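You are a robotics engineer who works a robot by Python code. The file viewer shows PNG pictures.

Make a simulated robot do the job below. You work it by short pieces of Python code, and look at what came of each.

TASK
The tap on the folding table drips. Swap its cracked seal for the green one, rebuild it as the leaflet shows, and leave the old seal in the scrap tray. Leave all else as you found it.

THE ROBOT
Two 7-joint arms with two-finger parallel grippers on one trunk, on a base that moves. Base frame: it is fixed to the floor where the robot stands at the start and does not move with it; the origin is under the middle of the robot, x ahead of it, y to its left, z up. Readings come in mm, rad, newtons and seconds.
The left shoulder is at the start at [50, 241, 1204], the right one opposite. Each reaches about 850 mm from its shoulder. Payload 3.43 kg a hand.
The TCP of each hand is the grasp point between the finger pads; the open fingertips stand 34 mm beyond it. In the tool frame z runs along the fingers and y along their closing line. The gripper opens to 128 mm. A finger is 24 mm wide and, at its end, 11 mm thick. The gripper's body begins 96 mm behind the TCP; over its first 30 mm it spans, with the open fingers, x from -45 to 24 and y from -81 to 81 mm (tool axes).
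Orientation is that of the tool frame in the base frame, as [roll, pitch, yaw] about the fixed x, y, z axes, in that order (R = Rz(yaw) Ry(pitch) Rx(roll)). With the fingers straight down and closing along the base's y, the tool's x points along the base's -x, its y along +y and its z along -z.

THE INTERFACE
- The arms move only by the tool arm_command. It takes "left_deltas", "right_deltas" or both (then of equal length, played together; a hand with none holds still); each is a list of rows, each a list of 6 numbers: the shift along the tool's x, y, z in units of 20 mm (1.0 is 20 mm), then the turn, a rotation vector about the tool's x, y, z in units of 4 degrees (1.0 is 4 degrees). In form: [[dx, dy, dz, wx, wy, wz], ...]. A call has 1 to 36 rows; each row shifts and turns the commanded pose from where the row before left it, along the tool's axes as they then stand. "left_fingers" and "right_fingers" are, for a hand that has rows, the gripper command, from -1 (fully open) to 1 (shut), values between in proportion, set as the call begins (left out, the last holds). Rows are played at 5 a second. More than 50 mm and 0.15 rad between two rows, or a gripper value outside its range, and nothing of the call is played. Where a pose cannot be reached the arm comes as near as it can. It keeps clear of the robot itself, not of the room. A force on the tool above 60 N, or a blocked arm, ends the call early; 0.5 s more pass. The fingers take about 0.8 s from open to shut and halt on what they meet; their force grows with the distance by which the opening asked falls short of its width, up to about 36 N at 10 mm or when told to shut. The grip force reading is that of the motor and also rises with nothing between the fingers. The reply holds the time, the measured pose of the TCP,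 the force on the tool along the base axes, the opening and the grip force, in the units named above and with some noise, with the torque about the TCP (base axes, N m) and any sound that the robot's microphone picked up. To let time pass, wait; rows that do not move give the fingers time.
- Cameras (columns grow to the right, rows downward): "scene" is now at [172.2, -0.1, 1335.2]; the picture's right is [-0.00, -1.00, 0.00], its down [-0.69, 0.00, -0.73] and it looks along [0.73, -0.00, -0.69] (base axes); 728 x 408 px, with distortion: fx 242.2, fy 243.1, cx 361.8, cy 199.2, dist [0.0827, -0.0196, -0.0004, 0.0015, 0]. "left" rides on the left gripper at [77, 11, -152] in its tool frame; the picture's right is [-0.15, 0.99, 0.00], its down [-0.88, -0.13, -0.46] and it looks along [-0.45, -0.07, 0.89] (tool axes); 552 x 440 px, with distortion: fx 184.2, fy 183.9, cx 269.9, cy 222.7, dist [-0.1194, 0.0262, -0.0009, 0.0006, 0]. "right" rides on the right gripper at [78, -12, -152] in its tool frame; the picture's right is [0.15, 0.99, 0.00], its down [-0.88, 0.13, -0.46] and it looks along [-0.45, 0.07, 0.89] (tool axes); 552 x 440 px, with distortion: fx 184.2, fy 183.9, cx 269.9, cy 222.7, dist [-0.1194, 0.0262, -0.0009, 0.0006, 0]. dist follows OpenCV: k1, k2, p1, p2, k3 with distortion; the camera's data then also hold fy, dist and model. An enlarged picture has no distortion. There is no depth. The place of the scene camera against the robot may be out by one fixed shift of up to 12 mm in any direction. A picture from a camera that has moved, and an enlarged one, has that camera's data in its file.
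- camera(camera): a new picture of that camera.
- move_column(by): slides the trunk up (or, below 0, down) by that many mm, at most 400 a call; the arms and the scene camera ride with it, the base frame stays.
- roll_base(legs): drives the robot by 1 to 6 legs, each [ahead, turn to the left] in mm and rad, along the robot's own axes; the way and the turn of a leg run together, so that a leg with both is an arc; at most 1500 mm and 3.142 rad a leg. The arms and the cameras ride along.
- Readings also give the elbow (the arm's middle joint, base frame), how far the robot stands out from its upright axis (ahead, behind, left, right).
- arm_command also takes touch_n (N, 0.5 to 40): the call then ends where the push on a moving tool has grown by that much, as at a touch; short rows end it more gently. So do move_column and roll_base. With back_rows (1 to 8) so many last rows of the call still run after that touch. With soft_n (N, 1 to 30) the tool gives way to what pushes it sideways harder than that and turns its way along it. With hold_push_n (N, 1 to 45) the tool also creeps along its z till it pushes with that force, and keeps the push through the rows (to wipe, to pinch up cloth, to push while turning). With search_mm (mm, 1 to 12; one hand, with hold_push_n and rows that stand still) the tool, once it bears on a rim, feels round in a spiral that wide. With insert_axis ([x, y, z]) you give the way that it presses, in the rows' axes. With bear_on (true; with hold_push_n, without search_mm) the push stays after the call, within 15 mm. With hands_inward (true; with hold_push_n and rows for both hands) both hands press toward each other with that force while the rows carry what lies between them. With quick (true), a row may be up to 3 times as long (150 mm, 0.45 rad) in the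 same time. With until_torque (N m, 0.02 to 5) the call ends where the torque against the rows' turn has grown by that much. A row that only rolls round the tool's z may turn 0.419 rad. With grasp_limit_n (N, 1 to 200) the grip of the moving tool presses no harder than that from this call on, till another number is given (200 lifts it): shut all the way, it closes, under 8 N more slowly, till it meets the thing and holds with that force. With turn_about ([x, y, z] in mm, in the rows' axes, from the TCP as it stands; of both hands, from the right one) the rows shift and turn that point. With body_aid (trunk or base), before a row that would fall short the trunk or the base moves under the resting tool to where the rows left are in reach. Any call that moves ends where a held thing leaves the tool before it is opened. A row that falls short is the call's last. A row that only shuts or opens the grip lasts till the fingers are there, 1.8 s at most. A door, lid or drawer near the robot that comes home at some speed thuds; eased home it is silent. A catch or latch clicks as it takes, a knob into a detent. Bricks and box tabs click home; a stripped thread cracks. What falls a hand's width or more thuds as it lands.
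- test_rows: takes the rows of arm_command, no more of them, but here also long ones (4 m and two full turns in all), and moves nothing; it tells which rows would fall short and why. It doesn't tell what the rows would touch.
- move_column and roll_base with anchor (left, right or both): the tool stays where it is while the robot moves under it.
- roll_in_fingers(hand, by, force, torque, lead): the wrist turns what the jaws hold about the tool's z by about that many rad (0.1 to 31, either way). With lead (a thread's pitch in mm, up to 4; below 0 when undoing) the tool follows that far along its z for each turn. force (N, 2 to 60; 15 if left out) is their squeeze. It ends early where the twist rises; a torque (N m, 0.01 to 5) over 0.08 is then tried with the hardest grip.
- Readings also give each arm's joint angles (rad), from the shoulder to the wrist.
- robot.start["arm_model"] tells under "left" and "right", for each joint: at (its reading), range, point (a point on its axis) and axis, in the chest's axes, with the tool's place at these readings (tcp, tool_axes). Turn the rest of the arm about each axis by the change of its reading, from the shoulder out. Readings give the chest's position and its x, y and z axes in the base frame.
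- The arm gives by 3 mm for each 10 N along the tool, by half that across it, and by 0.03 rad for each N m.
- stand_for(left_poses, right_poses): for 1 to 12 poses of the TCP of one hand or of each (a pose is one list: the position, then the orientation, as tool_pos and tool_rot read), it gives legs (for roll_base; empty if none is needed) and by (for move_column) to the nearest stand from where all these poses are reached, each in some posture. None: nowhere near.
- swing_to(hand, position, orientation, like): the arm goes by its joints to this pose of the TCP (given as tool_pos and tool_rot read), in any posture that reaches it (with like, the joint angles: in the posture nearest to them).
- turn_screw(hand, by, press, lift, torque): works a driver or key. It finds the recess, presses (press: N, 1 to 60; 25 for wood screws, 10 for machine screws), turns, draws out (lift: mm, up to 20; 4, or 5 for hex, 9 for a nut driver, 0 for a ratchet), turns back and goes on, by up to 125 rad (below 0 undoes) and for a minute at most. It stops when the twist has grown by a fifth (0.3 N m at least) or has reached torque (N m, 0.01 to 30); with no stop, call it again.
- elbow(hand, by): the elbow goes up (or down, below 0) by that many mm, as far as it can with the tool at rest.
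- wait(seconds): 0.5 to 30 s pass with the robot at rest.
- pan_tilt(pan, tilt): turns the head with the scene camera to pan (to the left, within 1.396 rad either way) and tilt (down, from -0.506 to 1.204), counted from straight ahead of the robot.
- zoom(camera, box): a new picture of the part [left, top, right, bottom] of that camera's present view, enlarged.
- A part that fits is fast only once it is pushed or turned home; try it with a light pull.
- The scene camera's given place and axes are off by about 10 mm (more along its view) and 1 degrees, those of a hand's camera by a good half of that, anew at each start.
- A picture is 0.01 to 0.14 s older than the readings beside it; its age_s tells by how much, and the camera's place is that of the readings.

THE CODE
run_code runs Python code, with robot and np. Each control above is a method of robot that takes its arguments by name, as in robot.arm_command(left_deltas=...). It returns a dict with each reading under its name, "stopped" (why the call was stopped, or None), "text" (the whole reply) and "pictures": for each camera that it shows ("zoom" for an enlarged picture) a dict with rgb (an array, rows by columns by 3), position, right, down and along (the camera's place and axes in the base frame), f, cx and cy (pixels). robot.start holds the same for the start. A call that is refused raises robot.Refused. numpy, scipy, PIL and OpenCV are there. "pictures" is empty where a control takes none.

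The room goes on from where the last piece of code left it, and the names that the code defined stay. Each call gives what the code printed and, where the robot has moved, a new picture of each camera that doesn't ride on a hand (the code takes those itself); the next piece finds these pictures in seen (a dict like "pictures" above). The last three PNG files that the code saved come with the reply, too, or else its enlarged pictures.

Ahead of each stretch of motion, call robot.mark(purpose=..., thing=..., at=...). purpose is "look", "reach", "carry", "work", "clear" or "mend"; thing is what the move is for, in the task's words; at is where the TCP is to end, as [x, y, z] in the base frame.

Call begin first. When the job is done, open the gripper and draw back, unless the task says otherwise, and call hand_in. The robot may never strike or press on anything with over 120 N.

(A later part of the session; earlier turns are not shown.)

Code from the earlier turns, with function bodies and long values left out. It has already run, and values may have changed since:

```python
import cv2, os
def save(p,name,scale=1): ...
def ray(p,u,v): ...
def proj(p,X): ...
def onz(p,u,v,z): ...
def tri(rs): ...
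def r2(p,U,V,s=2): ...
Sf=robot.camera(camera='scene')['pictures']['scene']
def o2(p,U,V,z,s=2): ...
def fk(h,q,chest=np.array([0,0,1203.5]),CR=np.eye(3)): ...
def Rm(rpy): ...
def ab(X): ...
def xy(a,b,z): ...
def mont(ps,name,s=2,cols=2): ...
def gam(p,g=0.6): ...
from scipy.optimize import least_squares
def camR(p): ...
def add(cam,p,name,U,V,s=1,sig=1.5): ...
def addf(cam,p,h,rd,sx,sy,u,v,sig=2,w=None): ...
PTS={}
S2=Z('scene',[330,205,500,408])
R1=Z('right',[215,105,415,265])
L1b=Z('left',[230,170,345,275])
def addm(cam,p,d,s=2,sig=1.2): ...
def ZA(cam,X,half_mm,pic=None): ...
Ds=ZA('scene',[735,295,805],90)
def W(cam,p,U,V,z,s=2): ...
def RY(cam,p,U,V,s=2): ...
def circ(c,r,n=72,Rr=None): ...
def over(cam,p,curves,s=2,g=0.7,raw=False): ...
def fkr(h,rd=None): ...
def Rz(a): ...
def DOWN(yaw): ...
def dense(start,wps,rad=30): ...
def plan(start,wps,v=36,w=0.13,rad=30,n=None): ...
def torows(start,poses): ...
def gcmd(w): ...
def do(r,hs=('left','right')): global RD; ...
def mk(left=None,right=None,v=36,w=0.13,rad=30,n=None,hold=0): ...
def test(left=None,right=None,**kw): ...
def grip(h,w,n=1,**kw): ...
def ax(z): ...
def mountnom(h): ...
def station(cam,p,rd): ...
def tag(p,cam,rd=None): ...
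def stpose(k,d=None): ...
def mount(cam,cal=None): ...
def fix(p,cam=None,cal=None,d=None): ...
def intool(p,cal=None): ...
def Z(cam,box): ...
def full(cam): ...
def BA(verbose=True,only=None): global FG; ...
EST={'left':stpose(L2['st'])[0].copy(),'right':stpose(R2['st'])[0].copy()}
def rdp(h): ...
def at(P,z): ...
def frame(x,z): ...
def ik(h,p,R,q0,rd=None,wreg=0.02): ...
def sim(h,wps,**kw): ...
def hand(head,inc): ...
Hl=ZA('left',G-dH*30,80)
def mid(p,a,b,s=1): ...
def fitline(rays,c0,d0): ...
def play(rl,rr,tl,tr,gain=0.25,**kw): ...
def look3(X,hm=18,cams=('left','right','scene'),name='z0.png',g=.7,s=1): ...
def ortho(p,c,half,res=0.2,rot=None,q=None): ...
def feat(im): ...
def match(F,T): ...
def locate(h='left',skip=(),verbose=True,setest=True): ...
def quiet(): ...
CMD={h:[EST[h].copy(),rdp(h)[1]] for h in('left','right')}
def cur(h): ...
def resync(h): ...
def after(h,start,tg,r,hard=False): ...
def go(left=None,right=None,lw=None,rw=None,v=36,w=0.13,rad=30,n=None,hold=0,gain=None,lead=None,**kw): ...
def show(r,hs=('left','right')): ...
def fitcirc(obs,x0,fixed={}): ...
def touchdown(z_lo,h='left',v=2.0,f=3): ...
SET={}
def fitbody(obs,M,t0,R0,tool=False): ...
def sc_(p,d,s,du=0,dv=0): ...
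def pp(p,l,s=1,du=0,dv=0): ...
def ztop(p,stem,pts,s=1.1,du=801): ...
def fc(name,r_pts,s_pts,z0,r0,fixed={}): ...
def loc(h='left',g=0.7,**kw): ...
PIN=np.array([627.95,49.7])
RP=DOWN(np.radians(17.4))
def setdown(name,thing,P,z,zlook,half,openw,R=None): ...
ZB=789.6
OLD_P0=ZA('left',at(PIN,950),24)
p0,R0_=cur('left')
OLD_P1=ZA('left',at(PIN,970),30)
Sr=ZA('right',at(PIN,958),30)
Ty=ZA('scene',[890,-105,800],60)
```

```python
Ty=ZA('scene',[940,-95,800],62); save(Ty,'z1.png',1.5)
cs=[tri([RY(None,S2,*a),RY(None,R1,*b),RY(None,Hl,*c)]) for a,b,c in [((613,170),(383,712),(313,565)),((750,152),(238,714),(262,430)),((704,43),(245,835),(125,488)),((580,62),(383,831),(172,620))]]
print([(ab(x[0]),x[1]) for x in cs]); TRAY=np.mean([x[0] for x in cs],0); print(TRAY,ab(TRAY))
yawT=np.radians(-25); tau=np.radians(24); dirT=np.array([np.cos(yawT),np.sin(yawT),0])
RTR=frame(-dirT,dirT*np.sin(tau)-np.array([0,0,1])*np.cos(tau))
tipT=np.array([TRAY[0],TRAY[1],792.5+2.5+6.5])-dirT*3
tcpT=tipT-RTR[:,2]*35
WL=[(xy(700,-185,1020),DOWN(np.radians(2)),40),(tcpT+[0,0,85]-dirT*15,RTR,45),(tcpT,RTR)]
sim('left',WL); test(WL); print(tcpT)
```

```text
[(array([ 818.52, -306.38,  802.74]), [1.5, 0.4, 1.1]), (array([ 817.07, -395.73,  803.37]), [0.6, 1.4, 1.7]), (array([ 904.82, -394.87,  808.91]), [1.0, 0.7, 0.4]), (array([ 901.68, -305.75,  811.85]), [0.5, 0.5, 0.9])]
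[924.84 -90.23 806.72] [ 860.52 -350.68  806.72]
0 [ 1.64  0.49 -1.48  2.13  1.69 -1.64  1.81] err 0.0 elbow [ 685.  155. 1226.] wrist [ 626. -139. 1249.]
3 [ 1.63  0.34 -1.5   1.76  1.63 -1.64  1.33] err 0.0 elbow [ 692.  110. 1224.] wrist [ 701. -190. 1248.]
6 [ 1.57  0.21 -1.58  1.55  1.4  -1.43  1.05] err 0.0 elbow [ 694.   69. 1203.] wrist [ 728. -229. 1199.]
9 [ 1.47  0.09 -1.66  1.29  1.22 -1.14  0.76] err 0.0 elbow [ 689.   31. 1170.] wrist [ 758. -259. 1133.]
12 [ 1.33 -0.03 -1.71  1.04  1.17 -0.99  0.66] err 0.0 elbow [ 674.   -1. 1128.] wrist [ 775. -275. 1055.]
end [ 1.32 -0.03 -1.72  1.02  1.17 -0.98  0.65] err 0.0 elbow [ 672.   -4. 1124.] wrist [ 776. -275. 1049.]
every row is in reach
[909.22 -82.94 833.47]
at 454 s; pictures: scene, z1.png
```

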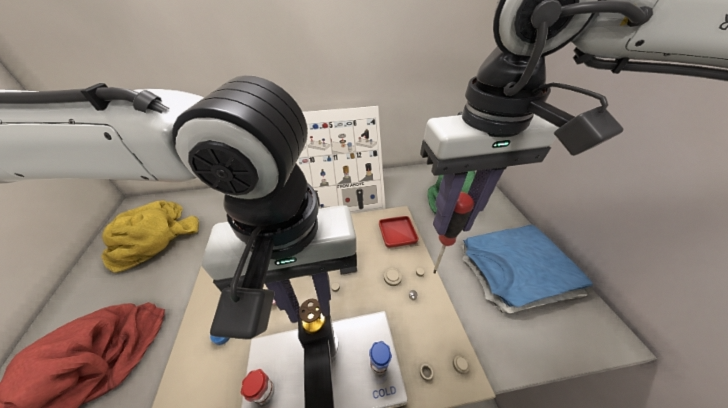

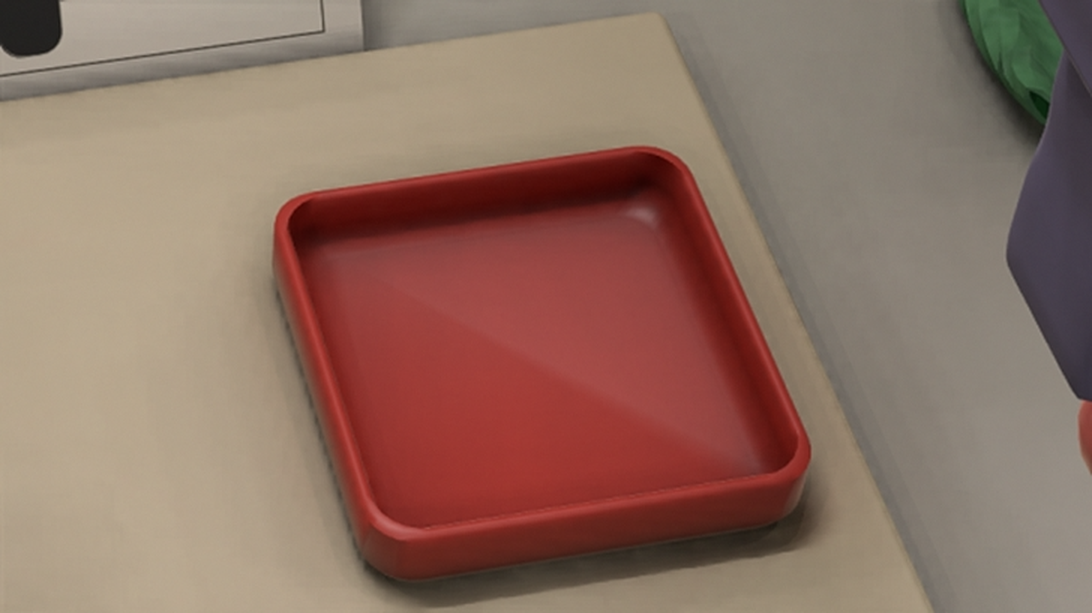

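```python
WL=[(xy(770,-165,1015),DOWN(np.radians(5)),60),(tcpT+[0,0,80],RTR,40),(tcpT,RTR)]
sim('left',WL); test(WL)
robot.mark(purpose="carry",thing="the old cracked seal, to the scrap tray",at=tcpT.tolist())
go(WL,v=32)
a=ZA('left',tipT,50); b=ZA('scene',tipT,50); mont([gam(a,.8),gam(b,.8)],'z0.png',1.2)
```

```text
0 [ 1.64  0.51 -1.49  2.14  1.69 -1.64  1.82] err 0.0 elbow [ 684.  160. 1225.] wrist [ 628. -135. 1248.]
3 [ 1.63  0.45 -1.5   1.78  1.65 -1.65  1.39] err 0.0 elbow [ 688.  143. 1223.] wrist [ 722. -155. 1250.]
6 [ 1.59  0.28 -1.55  1.48  1.5  -1.52  1.04] err 0.0 elbow [ 694.   90. 1210.] wrist [ 768. -201. 1219.]
9 [ 1.51  0.11 -1.62  1.28  1.31 -1.26  0.81] err 0.0 elbow [ 691.   37. 1183.] wrist [ 771. -252. 1161.]
12 [ 1.36 -0.02 -1.69  1.07  1.18 -1.02  0.66] err 0.0 elbow [ 676.    1. 1137.] wrist [ 776. -275. 1073.]
end [ 1.32 -0.03 -1.71  1.02  1.16 -0.98  0.65] err 0.0 elbow [ 672.   -3. 1124.] wrist [ 776. -275. 1049.]
every row is in reach
rows 16
t 457.9  chest z 1201.8
 left: pos [909.3 -82.  833.3] z_ax [0.365, -0.168, -0.916] yaw -24.96 F [0.5, 0.2, 0.4] T [0.0, -0.01, 0.0] w 30.2 gf 17.6 elbow_ab [ 672.   -2. 1120.] q [1.32, -0.03, -1.7, 1.02, 1.16, -0.99, 0.65]
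   left reading-target [ 0.08  0.94 -0.17] rot err mrad [3.8  4.71 1.38]
at 458 s; pictures: scene, z0.png
```

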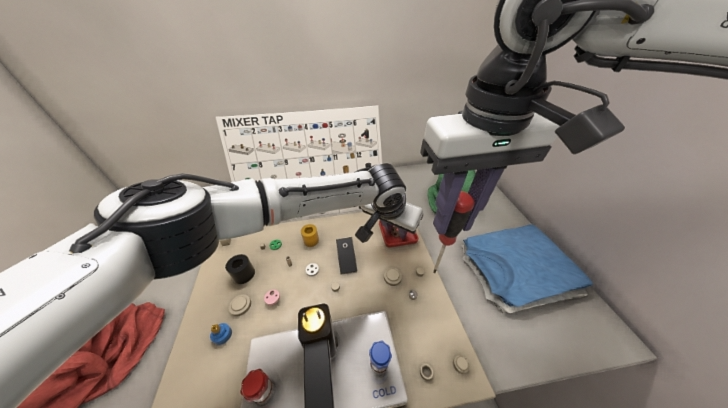

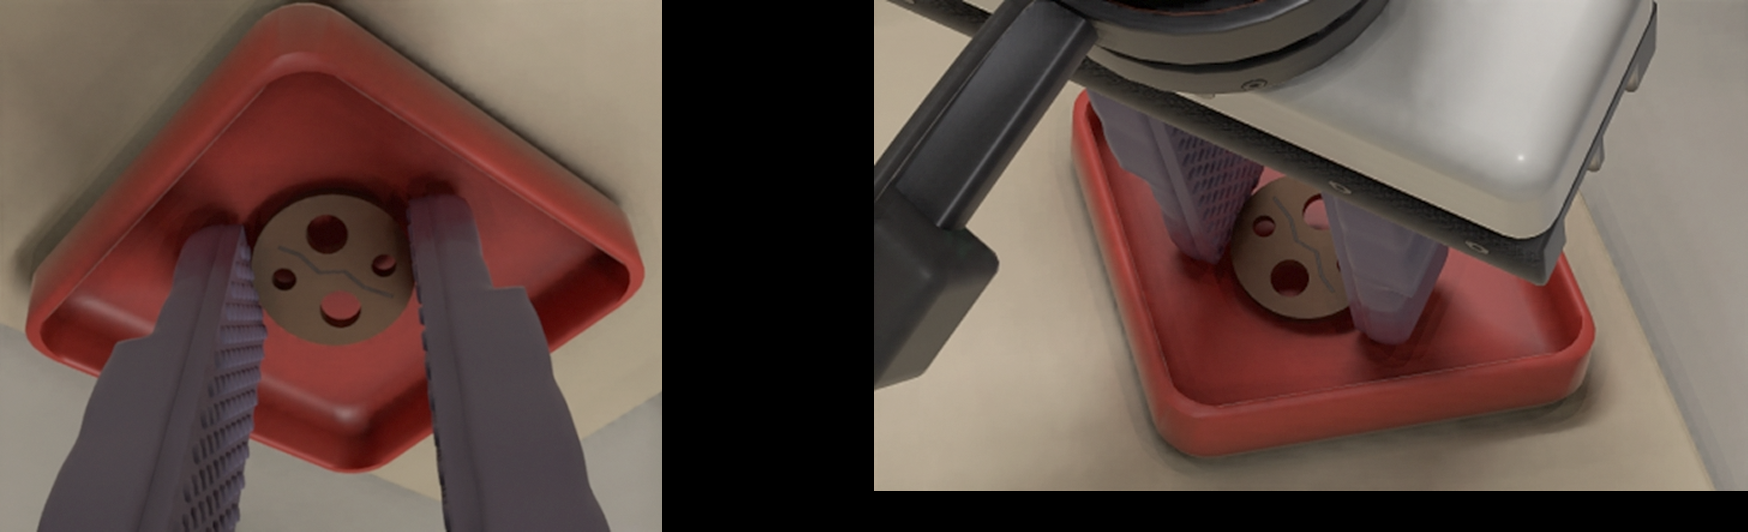

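```python
robot.mark(purpose="clear",thing="the old cracked seal",at=(tcpT+[0,0,80]).tolist())
grip('left',42)
a=ZA('left',tipT,50)
Gs=ZA('scene',PTS['seal'],22); Gr=ZA('right',PTS['seal'],22); GZ=ZB+3.7
c=at(PTS['seal'],GZ)
mont([gam(a,.8),ortho(Gs,c,22,.1),ortho(Gr,c,22,.1),ortho(L1b,c,22,.1),ortho(Ds,c,22,.1)],'z0.png',1,3)
Bs=ZA('scene',at(PIN,955),22); Br=ZA('right',at(PIN,953),25); mont([gam(Br,.7),gam(Bs,.7)],'z1.png',1.2)
```

```text
t 458.4  chest z 1201.6
 left: pos [909.5 -82.  832.9] z_ax [0.364, -0.17, -0.916] yaw -24.96 F [0.2, -0.6, -0.6] T [0.0, -0.01, 0.01] w 41.9 gf 0.0 elbow_ab [ 672.   -2. 1120.] q [1.32, -0.03, -1.7, 1.02, 1.16, -0.99, 0.65]
at 458 s; pictures: scene, z0.png, z1.png
```

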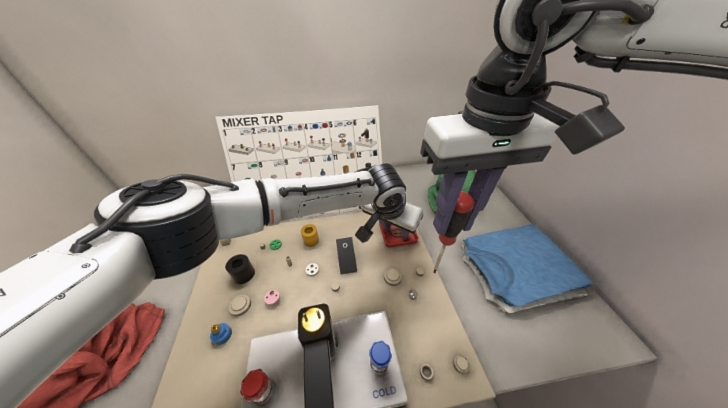

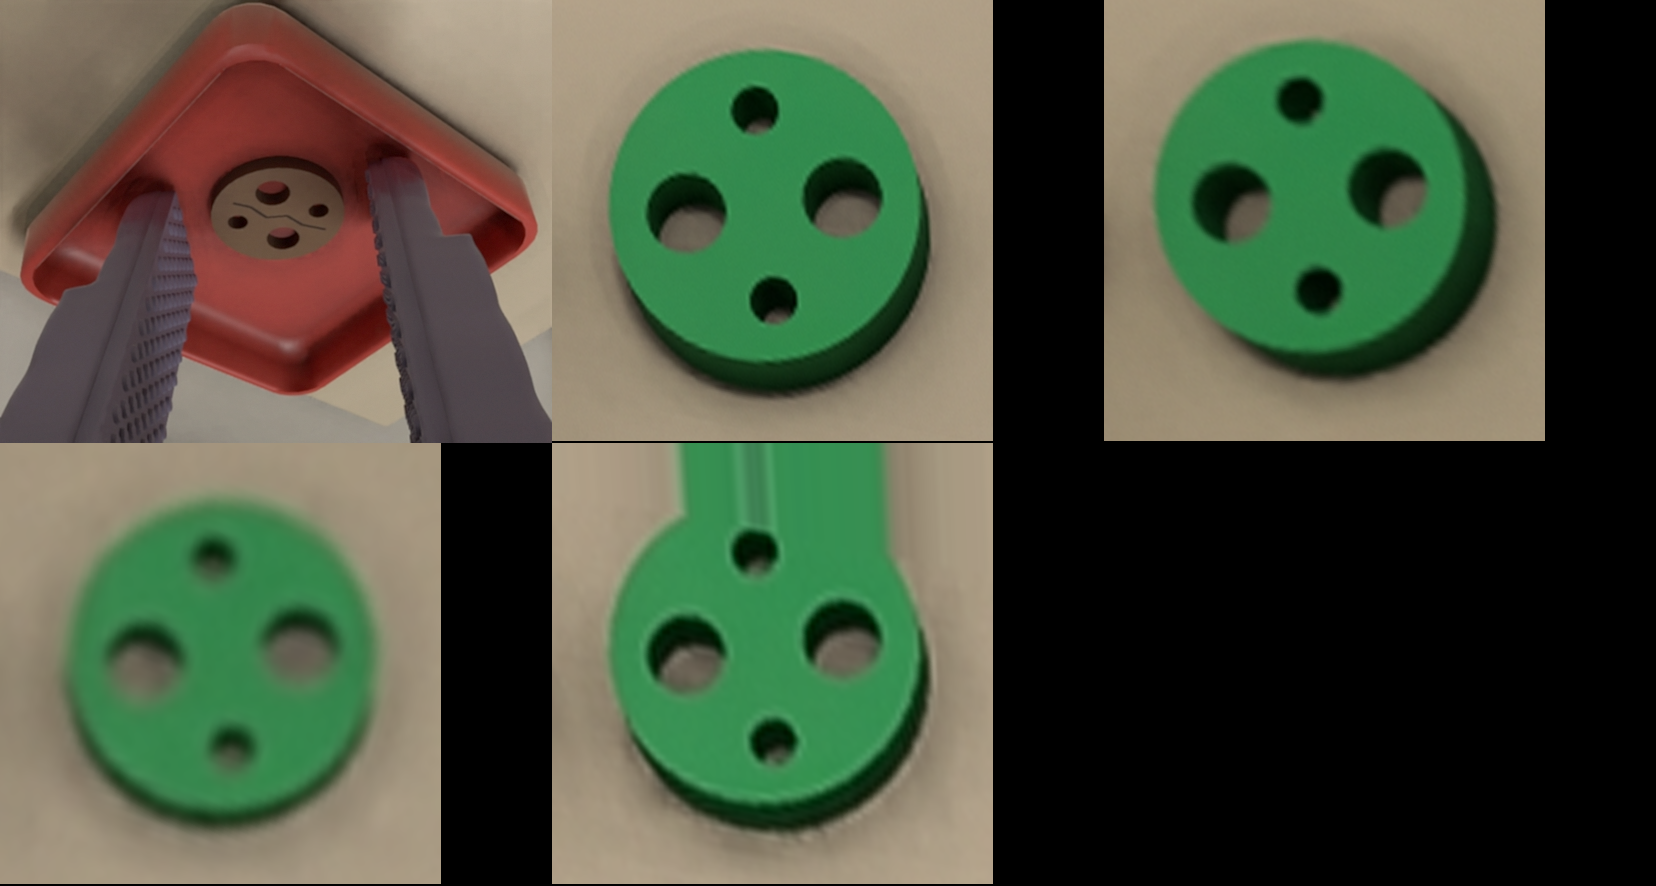

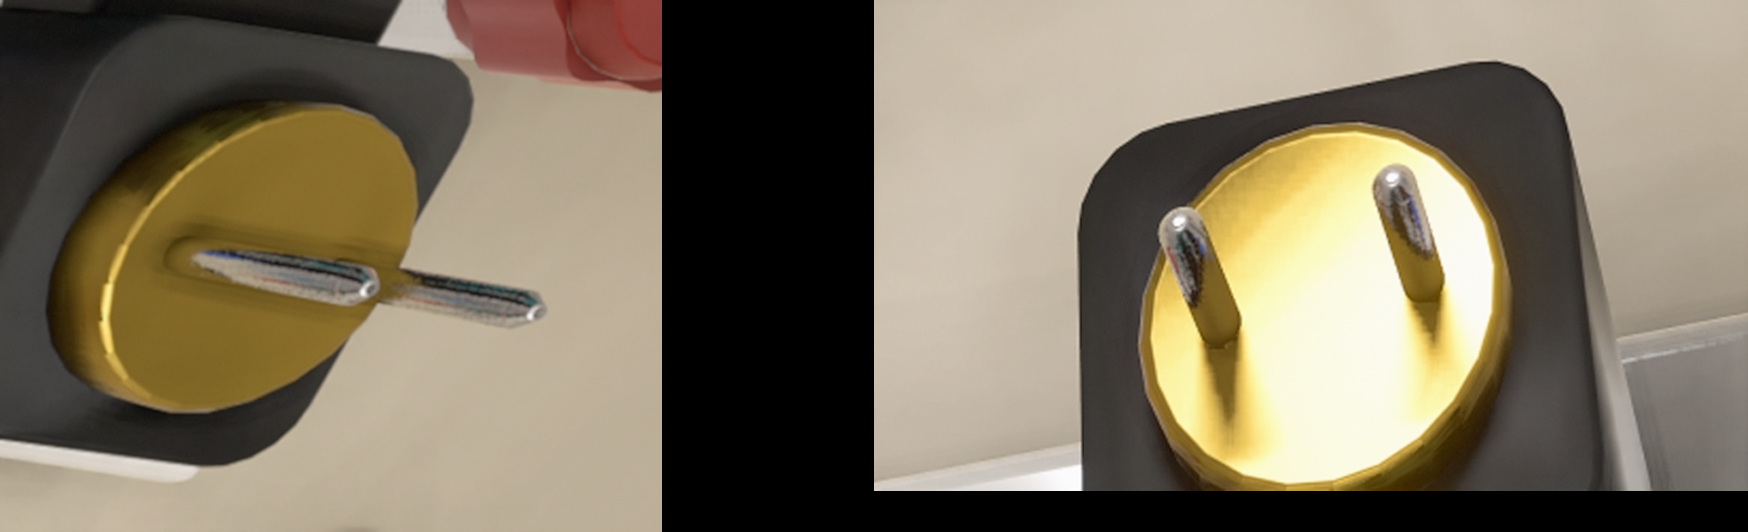

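```python
Sn=full('scene'); print('leaflet top',[ab(tri([RY(None,Sf,*a,1),RY(None,Sn,*b,1)])[0]) for a,b in [((246,79),(216,117)),((367,69),(377,105))]],'bottom',ab(W(None,L1b,853,598,787)))
GS=xy(884.4,-21.5,0)[:2]; RG=DOWN(np.radians(-68))
WL=[(tcpT+[0,0,85]+np.array([-5,10,0]),RTR,35),(xy(865,-130,935),DOWN(np.radians(-55)),40),(at(GS,925),RG,30),(at(GS,ZB+34+13),RG)]
sim('left',WL); test(WL)
```

```text
leaflet top [array([1110.49,   73.01, 1045.11]), array([1114.39, -344.4 , 1043.64])] bottom [963.17  76.1  787.  ]
0 [ 1.34 -0.01 -1.69  1.05  1.17 -1.01  0.66] err 0.0 elbow [ 674.    1. 1128.] wrist [ 776. -274. 1061.]
3 [ 1.47  0.12 -1.62  1.23  1.31 -1.17  0.54] err 0.0 elbow [ 689.   41. 1170.] wrist [ 789. -242. 1142.]
6 [ 1.51  0.29 -1.6   1.23  1.5  -1.37  0.07] err 0.0 elbow [ 693.   92. 1183.] wrist [ 837. -171. 1163.]
9 [ 1.53  0.44 -1.62  1.23  1.56 -1.5  -0.34] err 0.0 elbow [ 687.  140. 1190.] wrist [ 871.  -98. 1168.]
12 [ 1.47  0.6  -1.64  1.26  1.53 -1.42 -0.63] err 0.0 elbow [ 673.  187. 1173.] wrist [ 884.  -21. 1127.]
15 [ 1.38  0.57 -1.67  1.19  1.49 -1.32 -0.65] err 0.0 elbow [ 673.  178. 1148.] wrist [ 884.  -21. 1073.]
end [ 1.38  0.57 -1.67  1.19  1.49 -1.32 -0.65] err 0.0 elbow [ 673.  178. 1148.] wrist [ 884.  -21. 1073.]
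every row is in reach
at 458 s; pictures: scene
```

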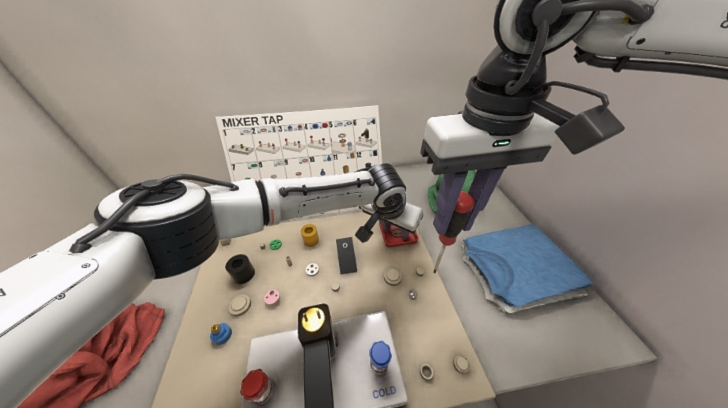

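```python
robot.mark(purpose="reach",thing="the green seal",at=at(GS,ZB+34.4).tolist())
go(WL,lw=44)
G1=ZA('left',at(GS,GZ),26); mont([gam(G1,.8)],'z0.png',2,1)
```

```text
rows 16
t 462.1  chest z 1204.0
 left: pos [853.  231.5 837.8] z_ax [0.002, 0.004, -1.0] yaw -68.04 F [-0.5, -0.7, -1.8] T [0.0, -0.01, 0.0] w 43.9 gf 0.1 elbow_ab [ 673.  177. 1148.] q [1.38, 0.57, -1.68, 1.19, 1.49, -1.32, -0.64]
   left reading-target [-0.68 -0.56  1.2 ] rot err mrad [ 4.13 -2.21 -0.77]
at 462 s; pictures: scene, z0.png
```

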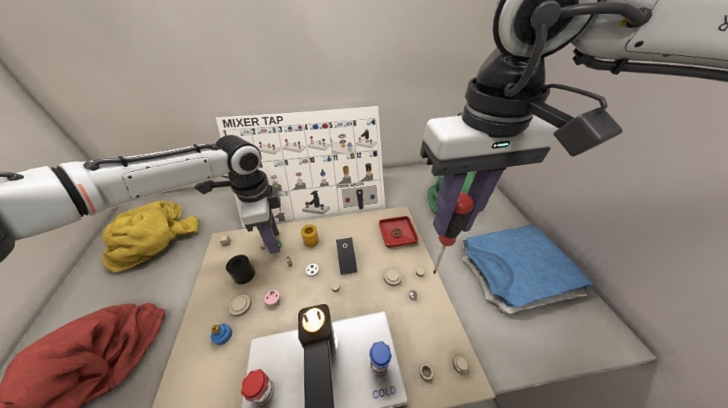

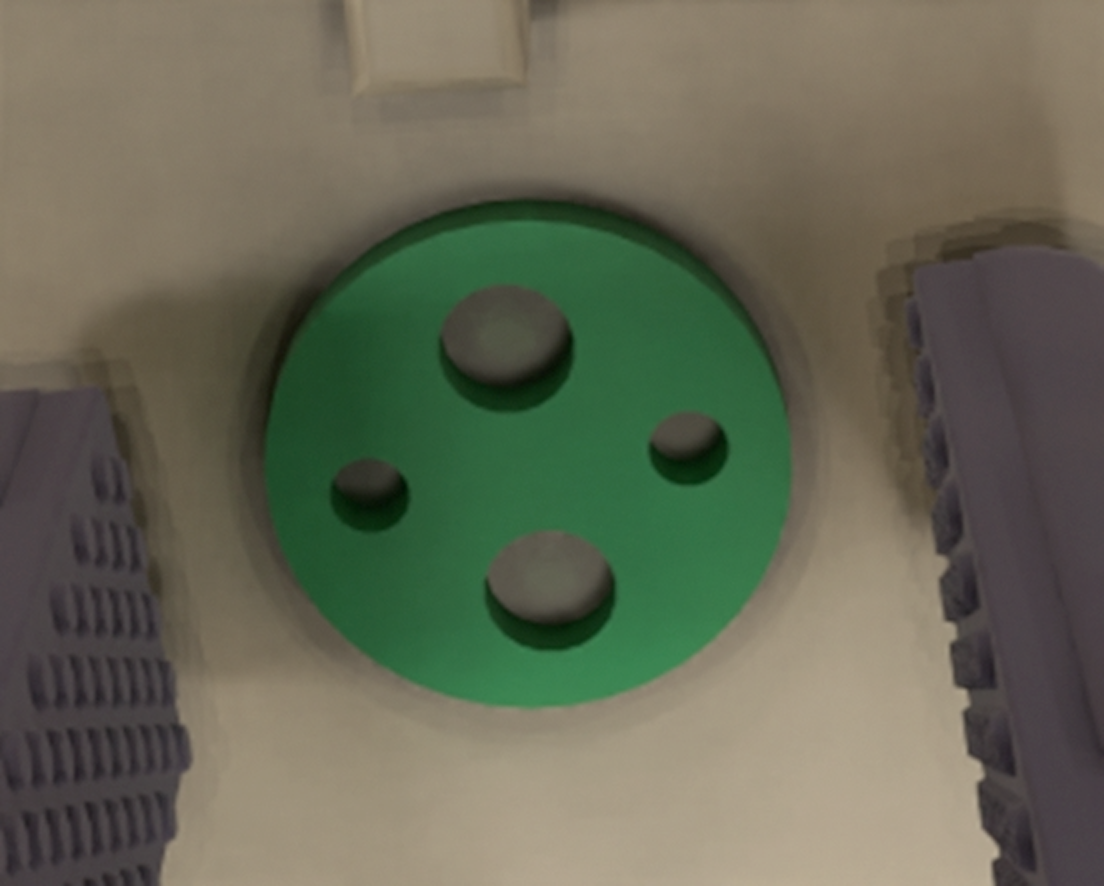

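```python
h1,h2=W(None,G1,370,494,GZ),W(None,G1,688,448,GZ); c=(h1+h2)/2; hd=np.degrees(np.arctan2(*(h2-h1)[[1,0]]))
print(c,np.linalg.norm(h2-h1),hd,'hand',stpose(G1['st'])[0],'CMD',CMD['left'][0])
RG=DOWN(np.radians(hd-90))
r=go([(at(c,ZB+34+5),RG,1),(at(c,ZB+34-3.5),RG)],v=2.6,touch_n=2.5,lw=40)
G2=ZA('left',at(GS,GZ),24); mont([gam(G2,.8)],'z0.png',1.5,1)
```

```text
[852.64 230.39 793.3 ] 19.1766605487655 22.124584609651784 hand [853.04 231.74 837.65] CMD [853.55 231.95 836.84]
rows 9
t 464.5 STOPPED: stopped in row 7 (left hand): the force on the tool changed by as much as was asked; the commanded pose now lies on the row's line, as far along as the tool got chest z 1204.0
 left: pos [853.4 230.  826.4] z_ax [0.002, 0.004, -1.0] yaw -68.04 F [0.6, 0.5, 0.9] T [0.02, 0.05, 0.0] w 40.3 gf 0.4 elbow_ab [ 670.  176. 1141.] q [1.36, 0.56, -1.68, 1.18, 1.48, -1.3, -0.65]
   left reading-target [ 0.76 -0.39  6.3 ] rot err mrad [ 4.13 -2.2  -2.95]
at 464 s; pictures: scene, z0.png
```

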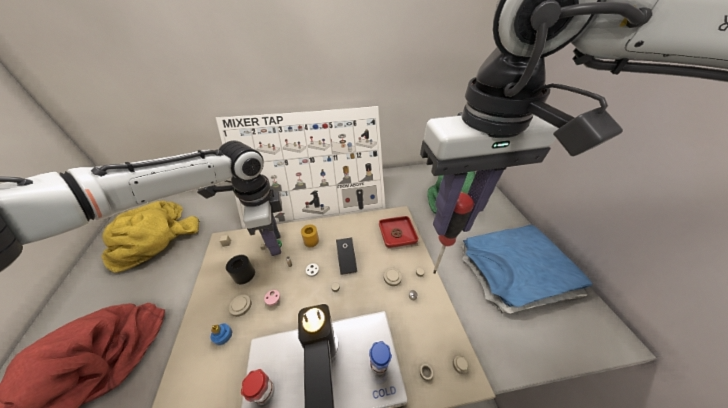

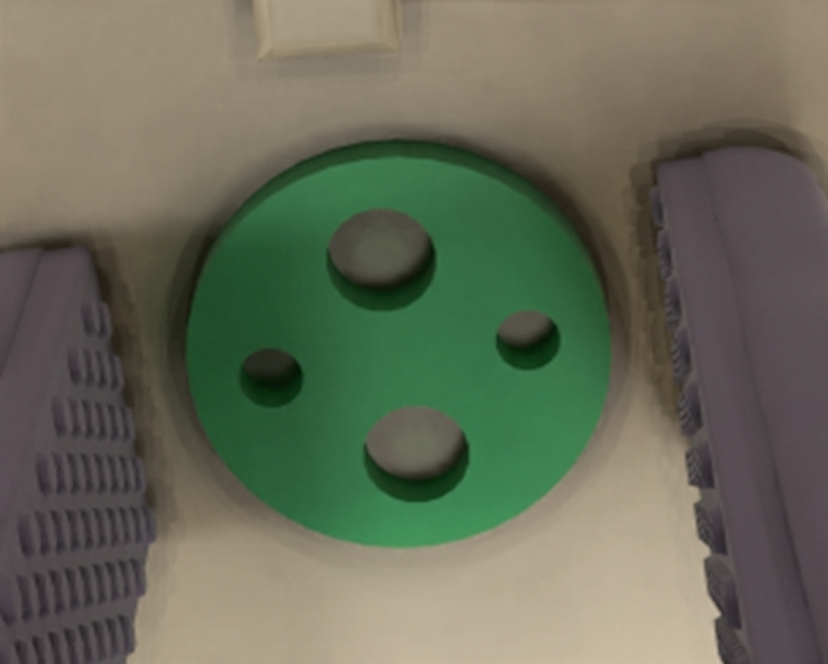

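```python
def edgepts(p,mask,cen,n=72,rmin=40):
    "subpixel outer edge of a soft mask along rays from cen"
    out=[]
    for a in np.linspace(0,2*np.pi,n,endpoint=False):
        rr=np.arange(rmin,260,.25); u=cen[0]+rr*np.cos(a); v=cen[1]+rr*np.sin(a)
        ok=(u>0)&(u<mask.shape[1]-1)&(v>0)&(v<mask.shape[0]-1); u,v=u[ok],v[ok]
        s=cv2.remap(mask,u[None].astype(np.float32),v[None].astype(np.float32),cv2.INTER_LINEAR)[0]
        k=np.where(s>.5)[0]
        if len(k) and k[-1]<len(s)-8: out.append((u[k[-1]],v[k[-1]],a))
    return np.array(out)
def tooldisc(p,pts,r=None,z=None):
    q=intool(p); rs=[ray(q,u,v) for u,v in pts]; o=rs[0][0]; D=np.array([x[1] for x in rs])
    def f(x):
        zz_=x[2] if z is None else z; rr=r if z is None else x[2]
        X=o+D*((zz_-o[2])/D[:,2])[:,None]; return np.linalg.norm(X[:,:2]-x[:2],axis=1)-rr
    s=least_squares(f,[0,0,32 if z is None else 15],loss='soft_l1',f_scale=.1); return s.x,np.sqrt(np.mean(s.fun**2))
def greenfit(p):
    a=p['rgb'].astype(np.float32); g=(a[...,1]-a[...,0])/(a[...,1]+a[...,0]+5); m=np.clip(g/.3,0,1).astype(np.float32)
    cy,cx=[x.mean() for x in np.where(m>.5)]; E=edgepts(p,m,(cx,cy)); E=E[np.sin(E[:,2])>-.1]
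    return tooldisc(p,E[:,:2],r=15.65)
print(greenfit(G1),greenfit(G2))
def holes(p,a,b,s,sp=19.2):
    q=intool(p); o,d1=ray(q,(a[0]+.5)/s-.5,(a[1]+.5)/s-.5); o,d2=ray(q,(b[0]+.5)/s-.5,(b[1]+.5)/s-.5); d1=d1/d1[2]; d2=d2/d2[2]
    k=sp/np.linalg.norm(d1-d2); X1,X2=o+k*d1,o+k*d2; return (X1+X2)/2,np.degrees(np.arctan2((X2-X1)[0],(X2-X1)[1]))
print(holes(G1,(370,494),(688,448),2),holes(G2,(271,377),(528,340),1.5))
print('old seal in hand',holes(OLD_P1,(262,332),(449,307),1.3),'on seat at 978.6',tooldisc(OLD_P0,[(u/1.5,v/1.5) for u,v in [(415,122),(628,315),(420,514),(204,322),(265,178),(570,180),(572,455),(305,488)]],r=15.65))
quiet()
```

```text
(array([-1.02, -1.05, 43.86]), np.float64(0.02831823055438386)) (array([ 0.37,  0.11, 32.03]), np.float64(0.029468252702127367))
(array([-1.28, -1.05, 44.53]), np.float64(0.2199475609568673)) (array([ 0.19,  0.16, 32.39]), np.float64(0.2322058429413803))
old seal in hand (array([ 0.08, -0.32, 32.61]), np.float64(-0.39474087633686894)) on seat at 978.6 (array([ 0.32,  0.41, 29.57]), np.float64(0.12674513096609835))
at 464 s; pictures: q.png
```

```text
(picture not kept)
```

```python
p0,R0_=cur('left')
go([(p0+[0,0,-0.9],R0_)],v=1,lw=0,hold=3,grasp_limit_n=22)
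G3=ZA('left',at(GS,GZ),24); print(greenfit(G3))
mont([gam(G3,.8)],'z0.png',1.5,1)
```

```text
rows 6
t 466.4  chest z 1204.0
 left: pos [853.5 230.4 826.3] z_ax [0.002, -0.001, -1.0] yaw -67.93 F [0.2, -1.9, 2.4] T [-0.06, 0.04, 0.05] w 30.1 gf 21.3 elbow_ab [ 671.  175. 1141.] q [1.35, 0.56, -1.67, 1.18, 1.48, -1.3, -0.65]
   left reading-target [0.86 0.01 0.8 ] rot err mrad [-1.25 -2.23 -0.94]
(array([-0.68, -0.45, 33.57]), np.float64(0.18966814273735574))
at 466 s; pictures: scene, z0.png
```

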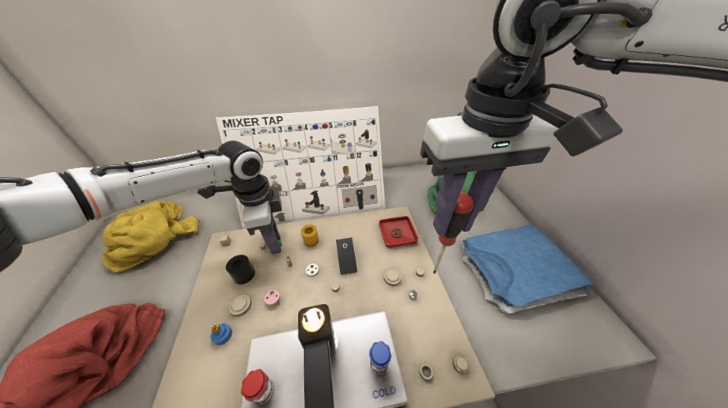

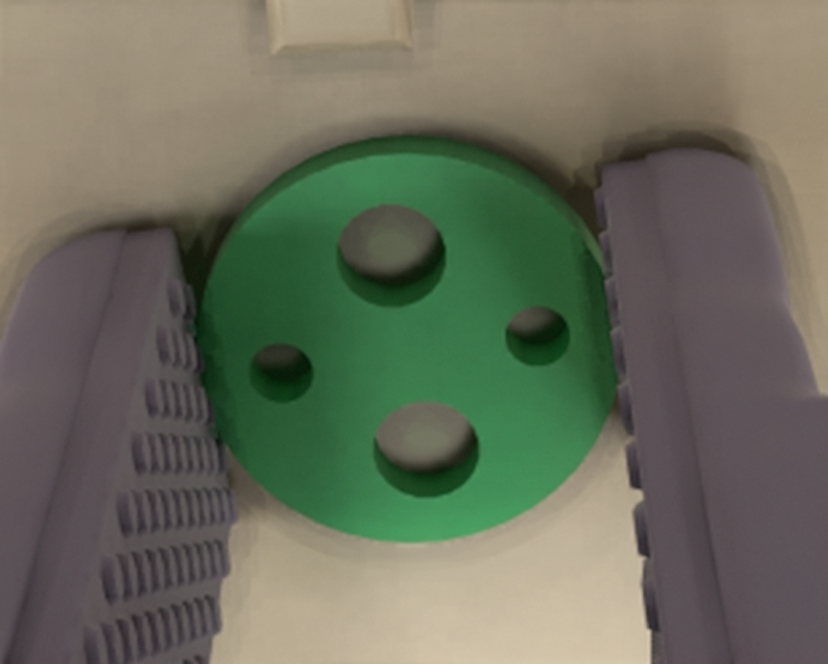

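```python
robot.mark(purpose="carry",thing="the green seal",at=at(PIN,980.5).tolist())
p0,R0_=cur('left')
WL=[(np.array([p0[0],p0[1],930]),RG,50),(xy(760,-75,1040),DOWN(np.radians(-15)),60),(at(PIN,1058),RP,22),(at(PIN,1014),RP)]
go(WL,v=32)
loc(g=.2)
G4=ZA('left',at(PIN,975),26); Sr=ZA('right',at(PIN,968),28); Ss=ZA('scene',at(PIN,970),24)
save(gam(G4,.8),'z0.png',2); mont([gam(Sr,.7),gam(Ss,.7)],'z1.png',1.2)
```

```text
rows 19
t 470.7  chest z 1202.5
 left: pos [ 627.4   50.5 1014.4] z_ax [-0.006, -0.0, -1.0] yaw 17.28 F [1.1, 0.0, -0.4] T [0.01, -0.01, 0.0] w 30.1 gf 20.7 elbow_ab [ 679.  164. 1251.] q [1.74, 0.52, -1.57, 2.17, 1.75, -1.56, 1.85]
   left reading-target [-0.55  0.8   0.4 ] rot err mrad [-0.27  6.2  -2.1 ]
loc left [ 628.25   50.97 1014.9 ] true-CMD [0.41 1.11 0.82] z_ax [-0.005, 0.0003, -1.0] yaw 17.18
at 471 s; pictures: scene, z0.png, z1.png
```

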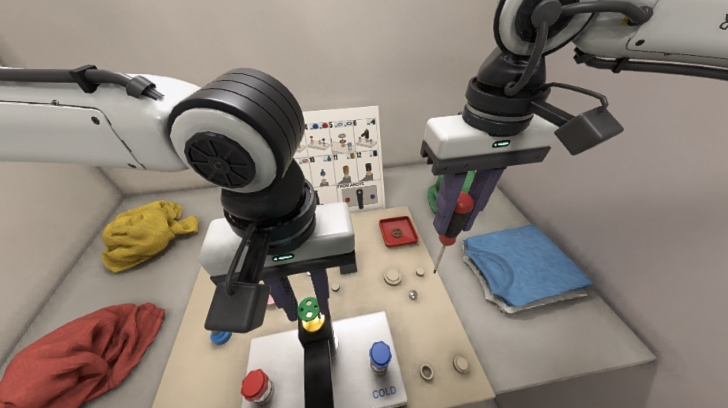

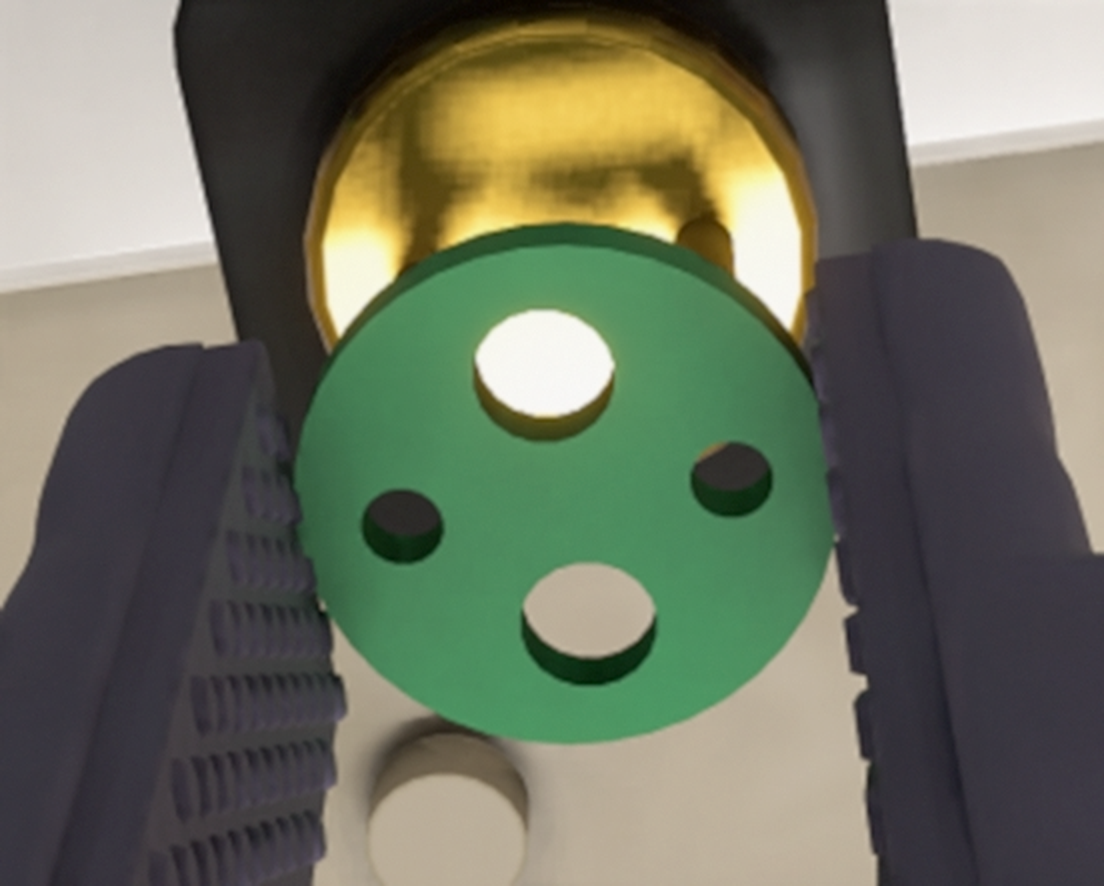

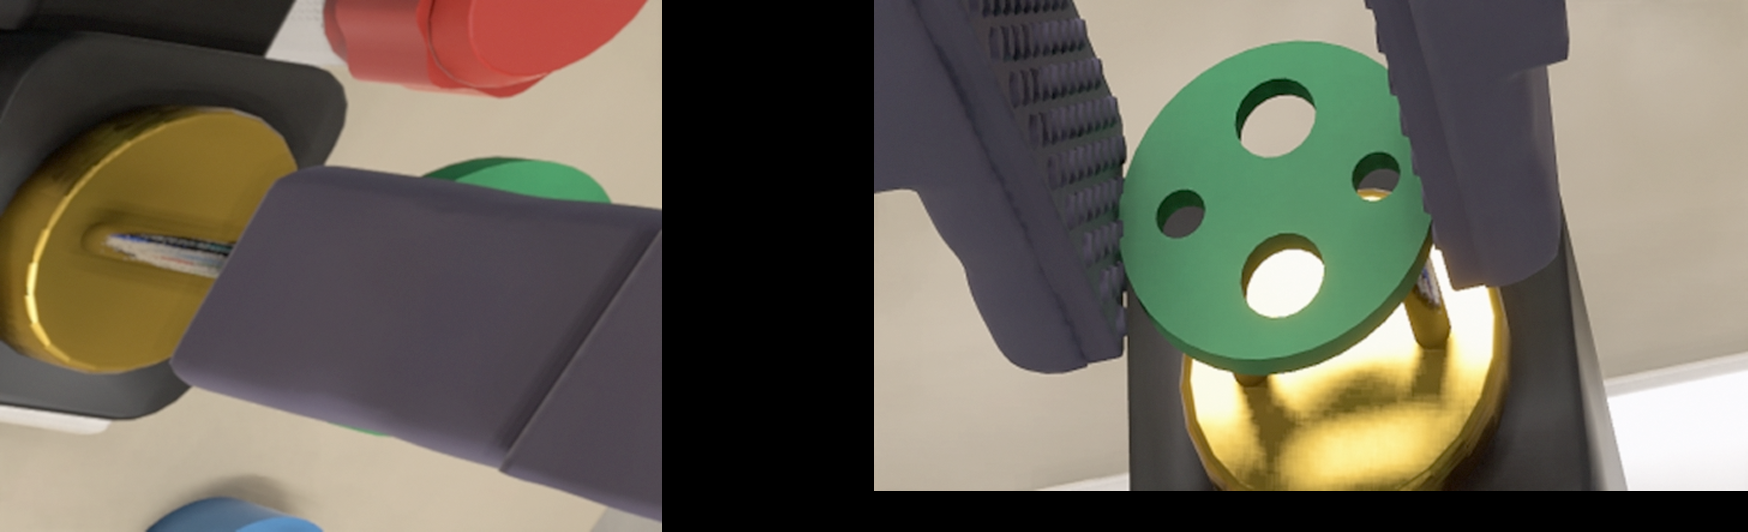

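```python
def holesz(p,a,b,s,z):
    q=intool(p); X=[]
    for u,v in(a,b):
        o,d=ray(q,(u+.5)/s-.5,(v+.5)/s-.5); X.append(o+d*(z-o[2])/d[2])
    return (X[0]+X[1])/2,np.degrees(np.arctan2((X[1]-X[0])[0],(X[1]-X[0])[1])),np.linalg.norm(X[1]-X[0])
print(holes(G4,(403,526),(731,479),2),holesz(G4,(403,526),(731,479),2,32.3))
print('seat',fitcirc(pp(G4,[(565,15),(817,245),(306,265),(380,90),(745,80)],2),[628,49.7,944,17.3],{2:943.3}))
PIN=np.array([628.0,49.62]); PYAW=17.8
def aim(c_tool,dyaw,z,P=None):
    "hand pose that puts the in-hand point c_tool over the pins; dyaw: turn of the part about tool z (deg, from y toward x)"
    R=DOWN(np.radians(PYAW-dyaw)); off=R@c_tool; P=PIN if P is None else P
    return (np.array([P[0]-off[0],P[1]-off[1],z]),R)
c,dy,_=holesz(G4,(403,526),(731,479),2,32.3)
tg=aim(c,dy,1006); y=tg[1]@np.array([np.sin(np.radians(dy)),np.cos(np.radians(dy)),0]); print(tg[0],'hole line heading',np.degrees(np.arctan2(y[1],y[0]))-90)
go([tg],v=4)
x=loc(); print('holes over',x[0]+x[1]@c,'pins',PIN)
G5=ZA('left',at(PIN,972),22); save(gam(G5,.8),'z0.png',1.5)
```

```text
(array([-0.31, -0.33, 32.95]), np.float64(0.19480403646950145)) (array([-0.03, -0.28, 32.3 ]), np.float64(0.1948040364695116), np.float64(19.136138480225334))
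seat (array([628.02,  50.03, 943.3 ,  17.18]), array([-0.08, -0.19,  0.14, -0.18,  0.3 ]))
[ 627.89   49.88 1006.  ] hole line heading 17.80000000000001
rows 5
t 472.0  chest z 1202.5
 left: pos [ 627.8   49.3 1005.3] z_ax [0.003, 0.004, -1.0] yaw 17.80 F [0.7, -0.1, -0.2] T [0.04, 0.0, 0.01] w 30.1 gf 20.8 elbow_ab [ 680.  163. 1244.] q [1.73, 0.51, -1.58, 2.18, 1.72, -1.55, 1.87]
   left reading-target [-0.09 -0.58 -0.7 ] rot err mrad [ 3.69 -3.02  3.33]
loc left [ 627.73   49.79 1005.66] true-CMD [-0.14  0.02 -0.2 ] z_ax [0.0039, 0.0034, -1.0] yaw 17.68
holes over [627.97  49.64 973.36] pins [628.    49.62]
at 472 s; pictures: scene, z0.png
```

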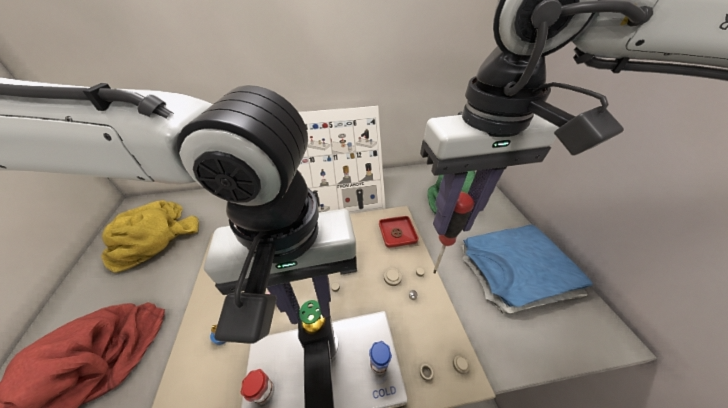

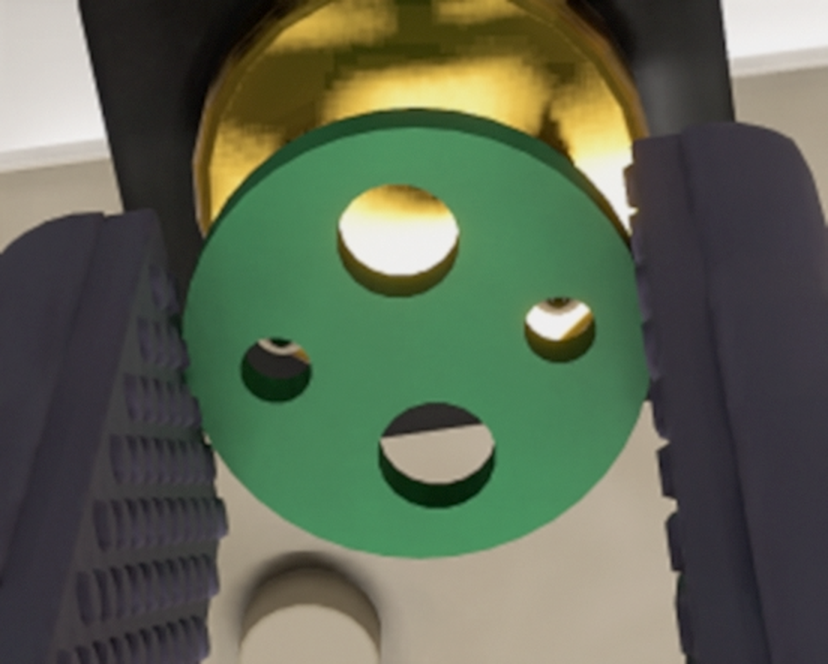

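```python
tg=aim(c,dy,976.5)
r=go([tg],v=3.2,touch_n=5)
x=loc(); G6=ZA('left',at(PIN,952),24); Sr=ZA('right',at(PIN,950),25); mont([gam(G6,.8),gam(Sr,.7)],'z0.png',1.4)
```

```text
rows 12
t 474.8 STOPPED: stopped in row 11 (left hand): the force on the tool changed by as much as was asked; the commanded pose now lies on the row's line, as far along as the tool got chest z 1202.4
 left: pos [628.2  50.8 980.8] z_ax [0.004, 0.004, -1.0] yaw 17.80 F [0.1, 1.3, -0.7] T [0.01, 0.0, -0.01] w 30.1 gf 20.5 elbow_ab [ 680.  163. 1234.] q [1.68, 0.51, -1.63, 2.19, 1.64, -1.52, 1.88]
   left reading-target [0.31 0.92 4.3 ] rot err mrad [ 3.99 -3.98  3.33]
loc left [628.17  49.57 980.16] true-CMD [ 0.28 -0.31 -0.64] z_ax [0.0047, 0.0031, -1.0] yaw 17.69
at 475 s; pictures: scene, z0.png
```

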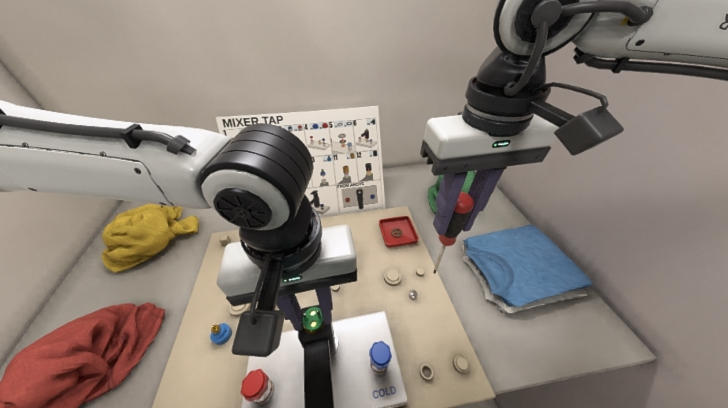

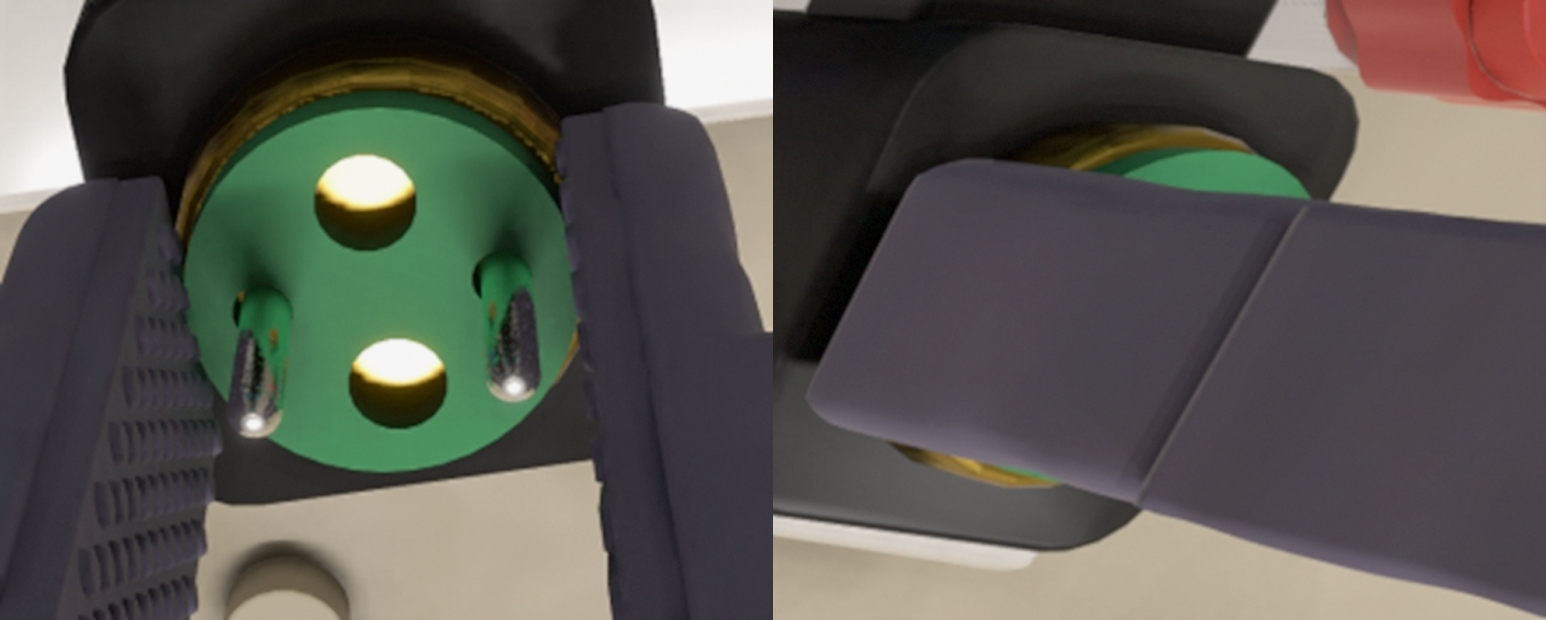

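```python
robot.mark(purpose="clear",thing="the green seal",at=at(PIN,1040).tolist())
grip('left',43,grasp_limit_n=200)
G7=ZA('left',at(PIN,952),24)
P=SET['white']['cmd'][0][:2]; RW=SET['white']['cmd'][1]; ZW=826.3
robot.mark(purpose="reach",thing="the tap's white disc",at=at(P,ZW).tolist())
go([(at(PIN,1035),RP,20),(xy(700,-123,1030),RP,40),(at(P,975),RW,50),(at(P,ZW+13),RW)],v=34)
W1=ZA('left',at(P,797),24); Sr=ZA('right',at(PIN,950),25); Ss=ZA('scene',at(PIN,950),22)
mont([gam(G7,.8),gam(W1,.8),gam(Sr,.7),gam(Ss,.7)],'z0.png',1.2)
```

```text
t 475.3  chest z 1202.4
 left: pos [628.3  50.7 980.8] z_ax [0.003, 0.004, -1.0] yaw 17.80 F [-0.5, -0.4, -0.5] T [0.01, 0.02, 0.0] w 43.0 gf 0.1 elbow_ab [ 680.  163. 1234.] q [1.68, 0.51, -1.63, 2.19, 1.64, -1.52, 1.88]
rows 13
t 478.2  chest z 1201.2
 left: pos [789.4 116.2 838.6] z_ax [0.001, -0.0, -1.0] yaw 17.22 F [-0.5, -0.4, -0.7] T [0.01, 0.0, 0.01] w 43.0 gf 0.0 elbow_ab [ 678.  154. 1154.] q [1.42, 0.49, -1.75, 1.53, 1.44, -1.32, 1.26]
   left reading-target [-0.4   0.43 -0.7 ] rot err mrad [-0.59 -1.39 -3.23]
at 478 s; pictures: scene, z0.png
```

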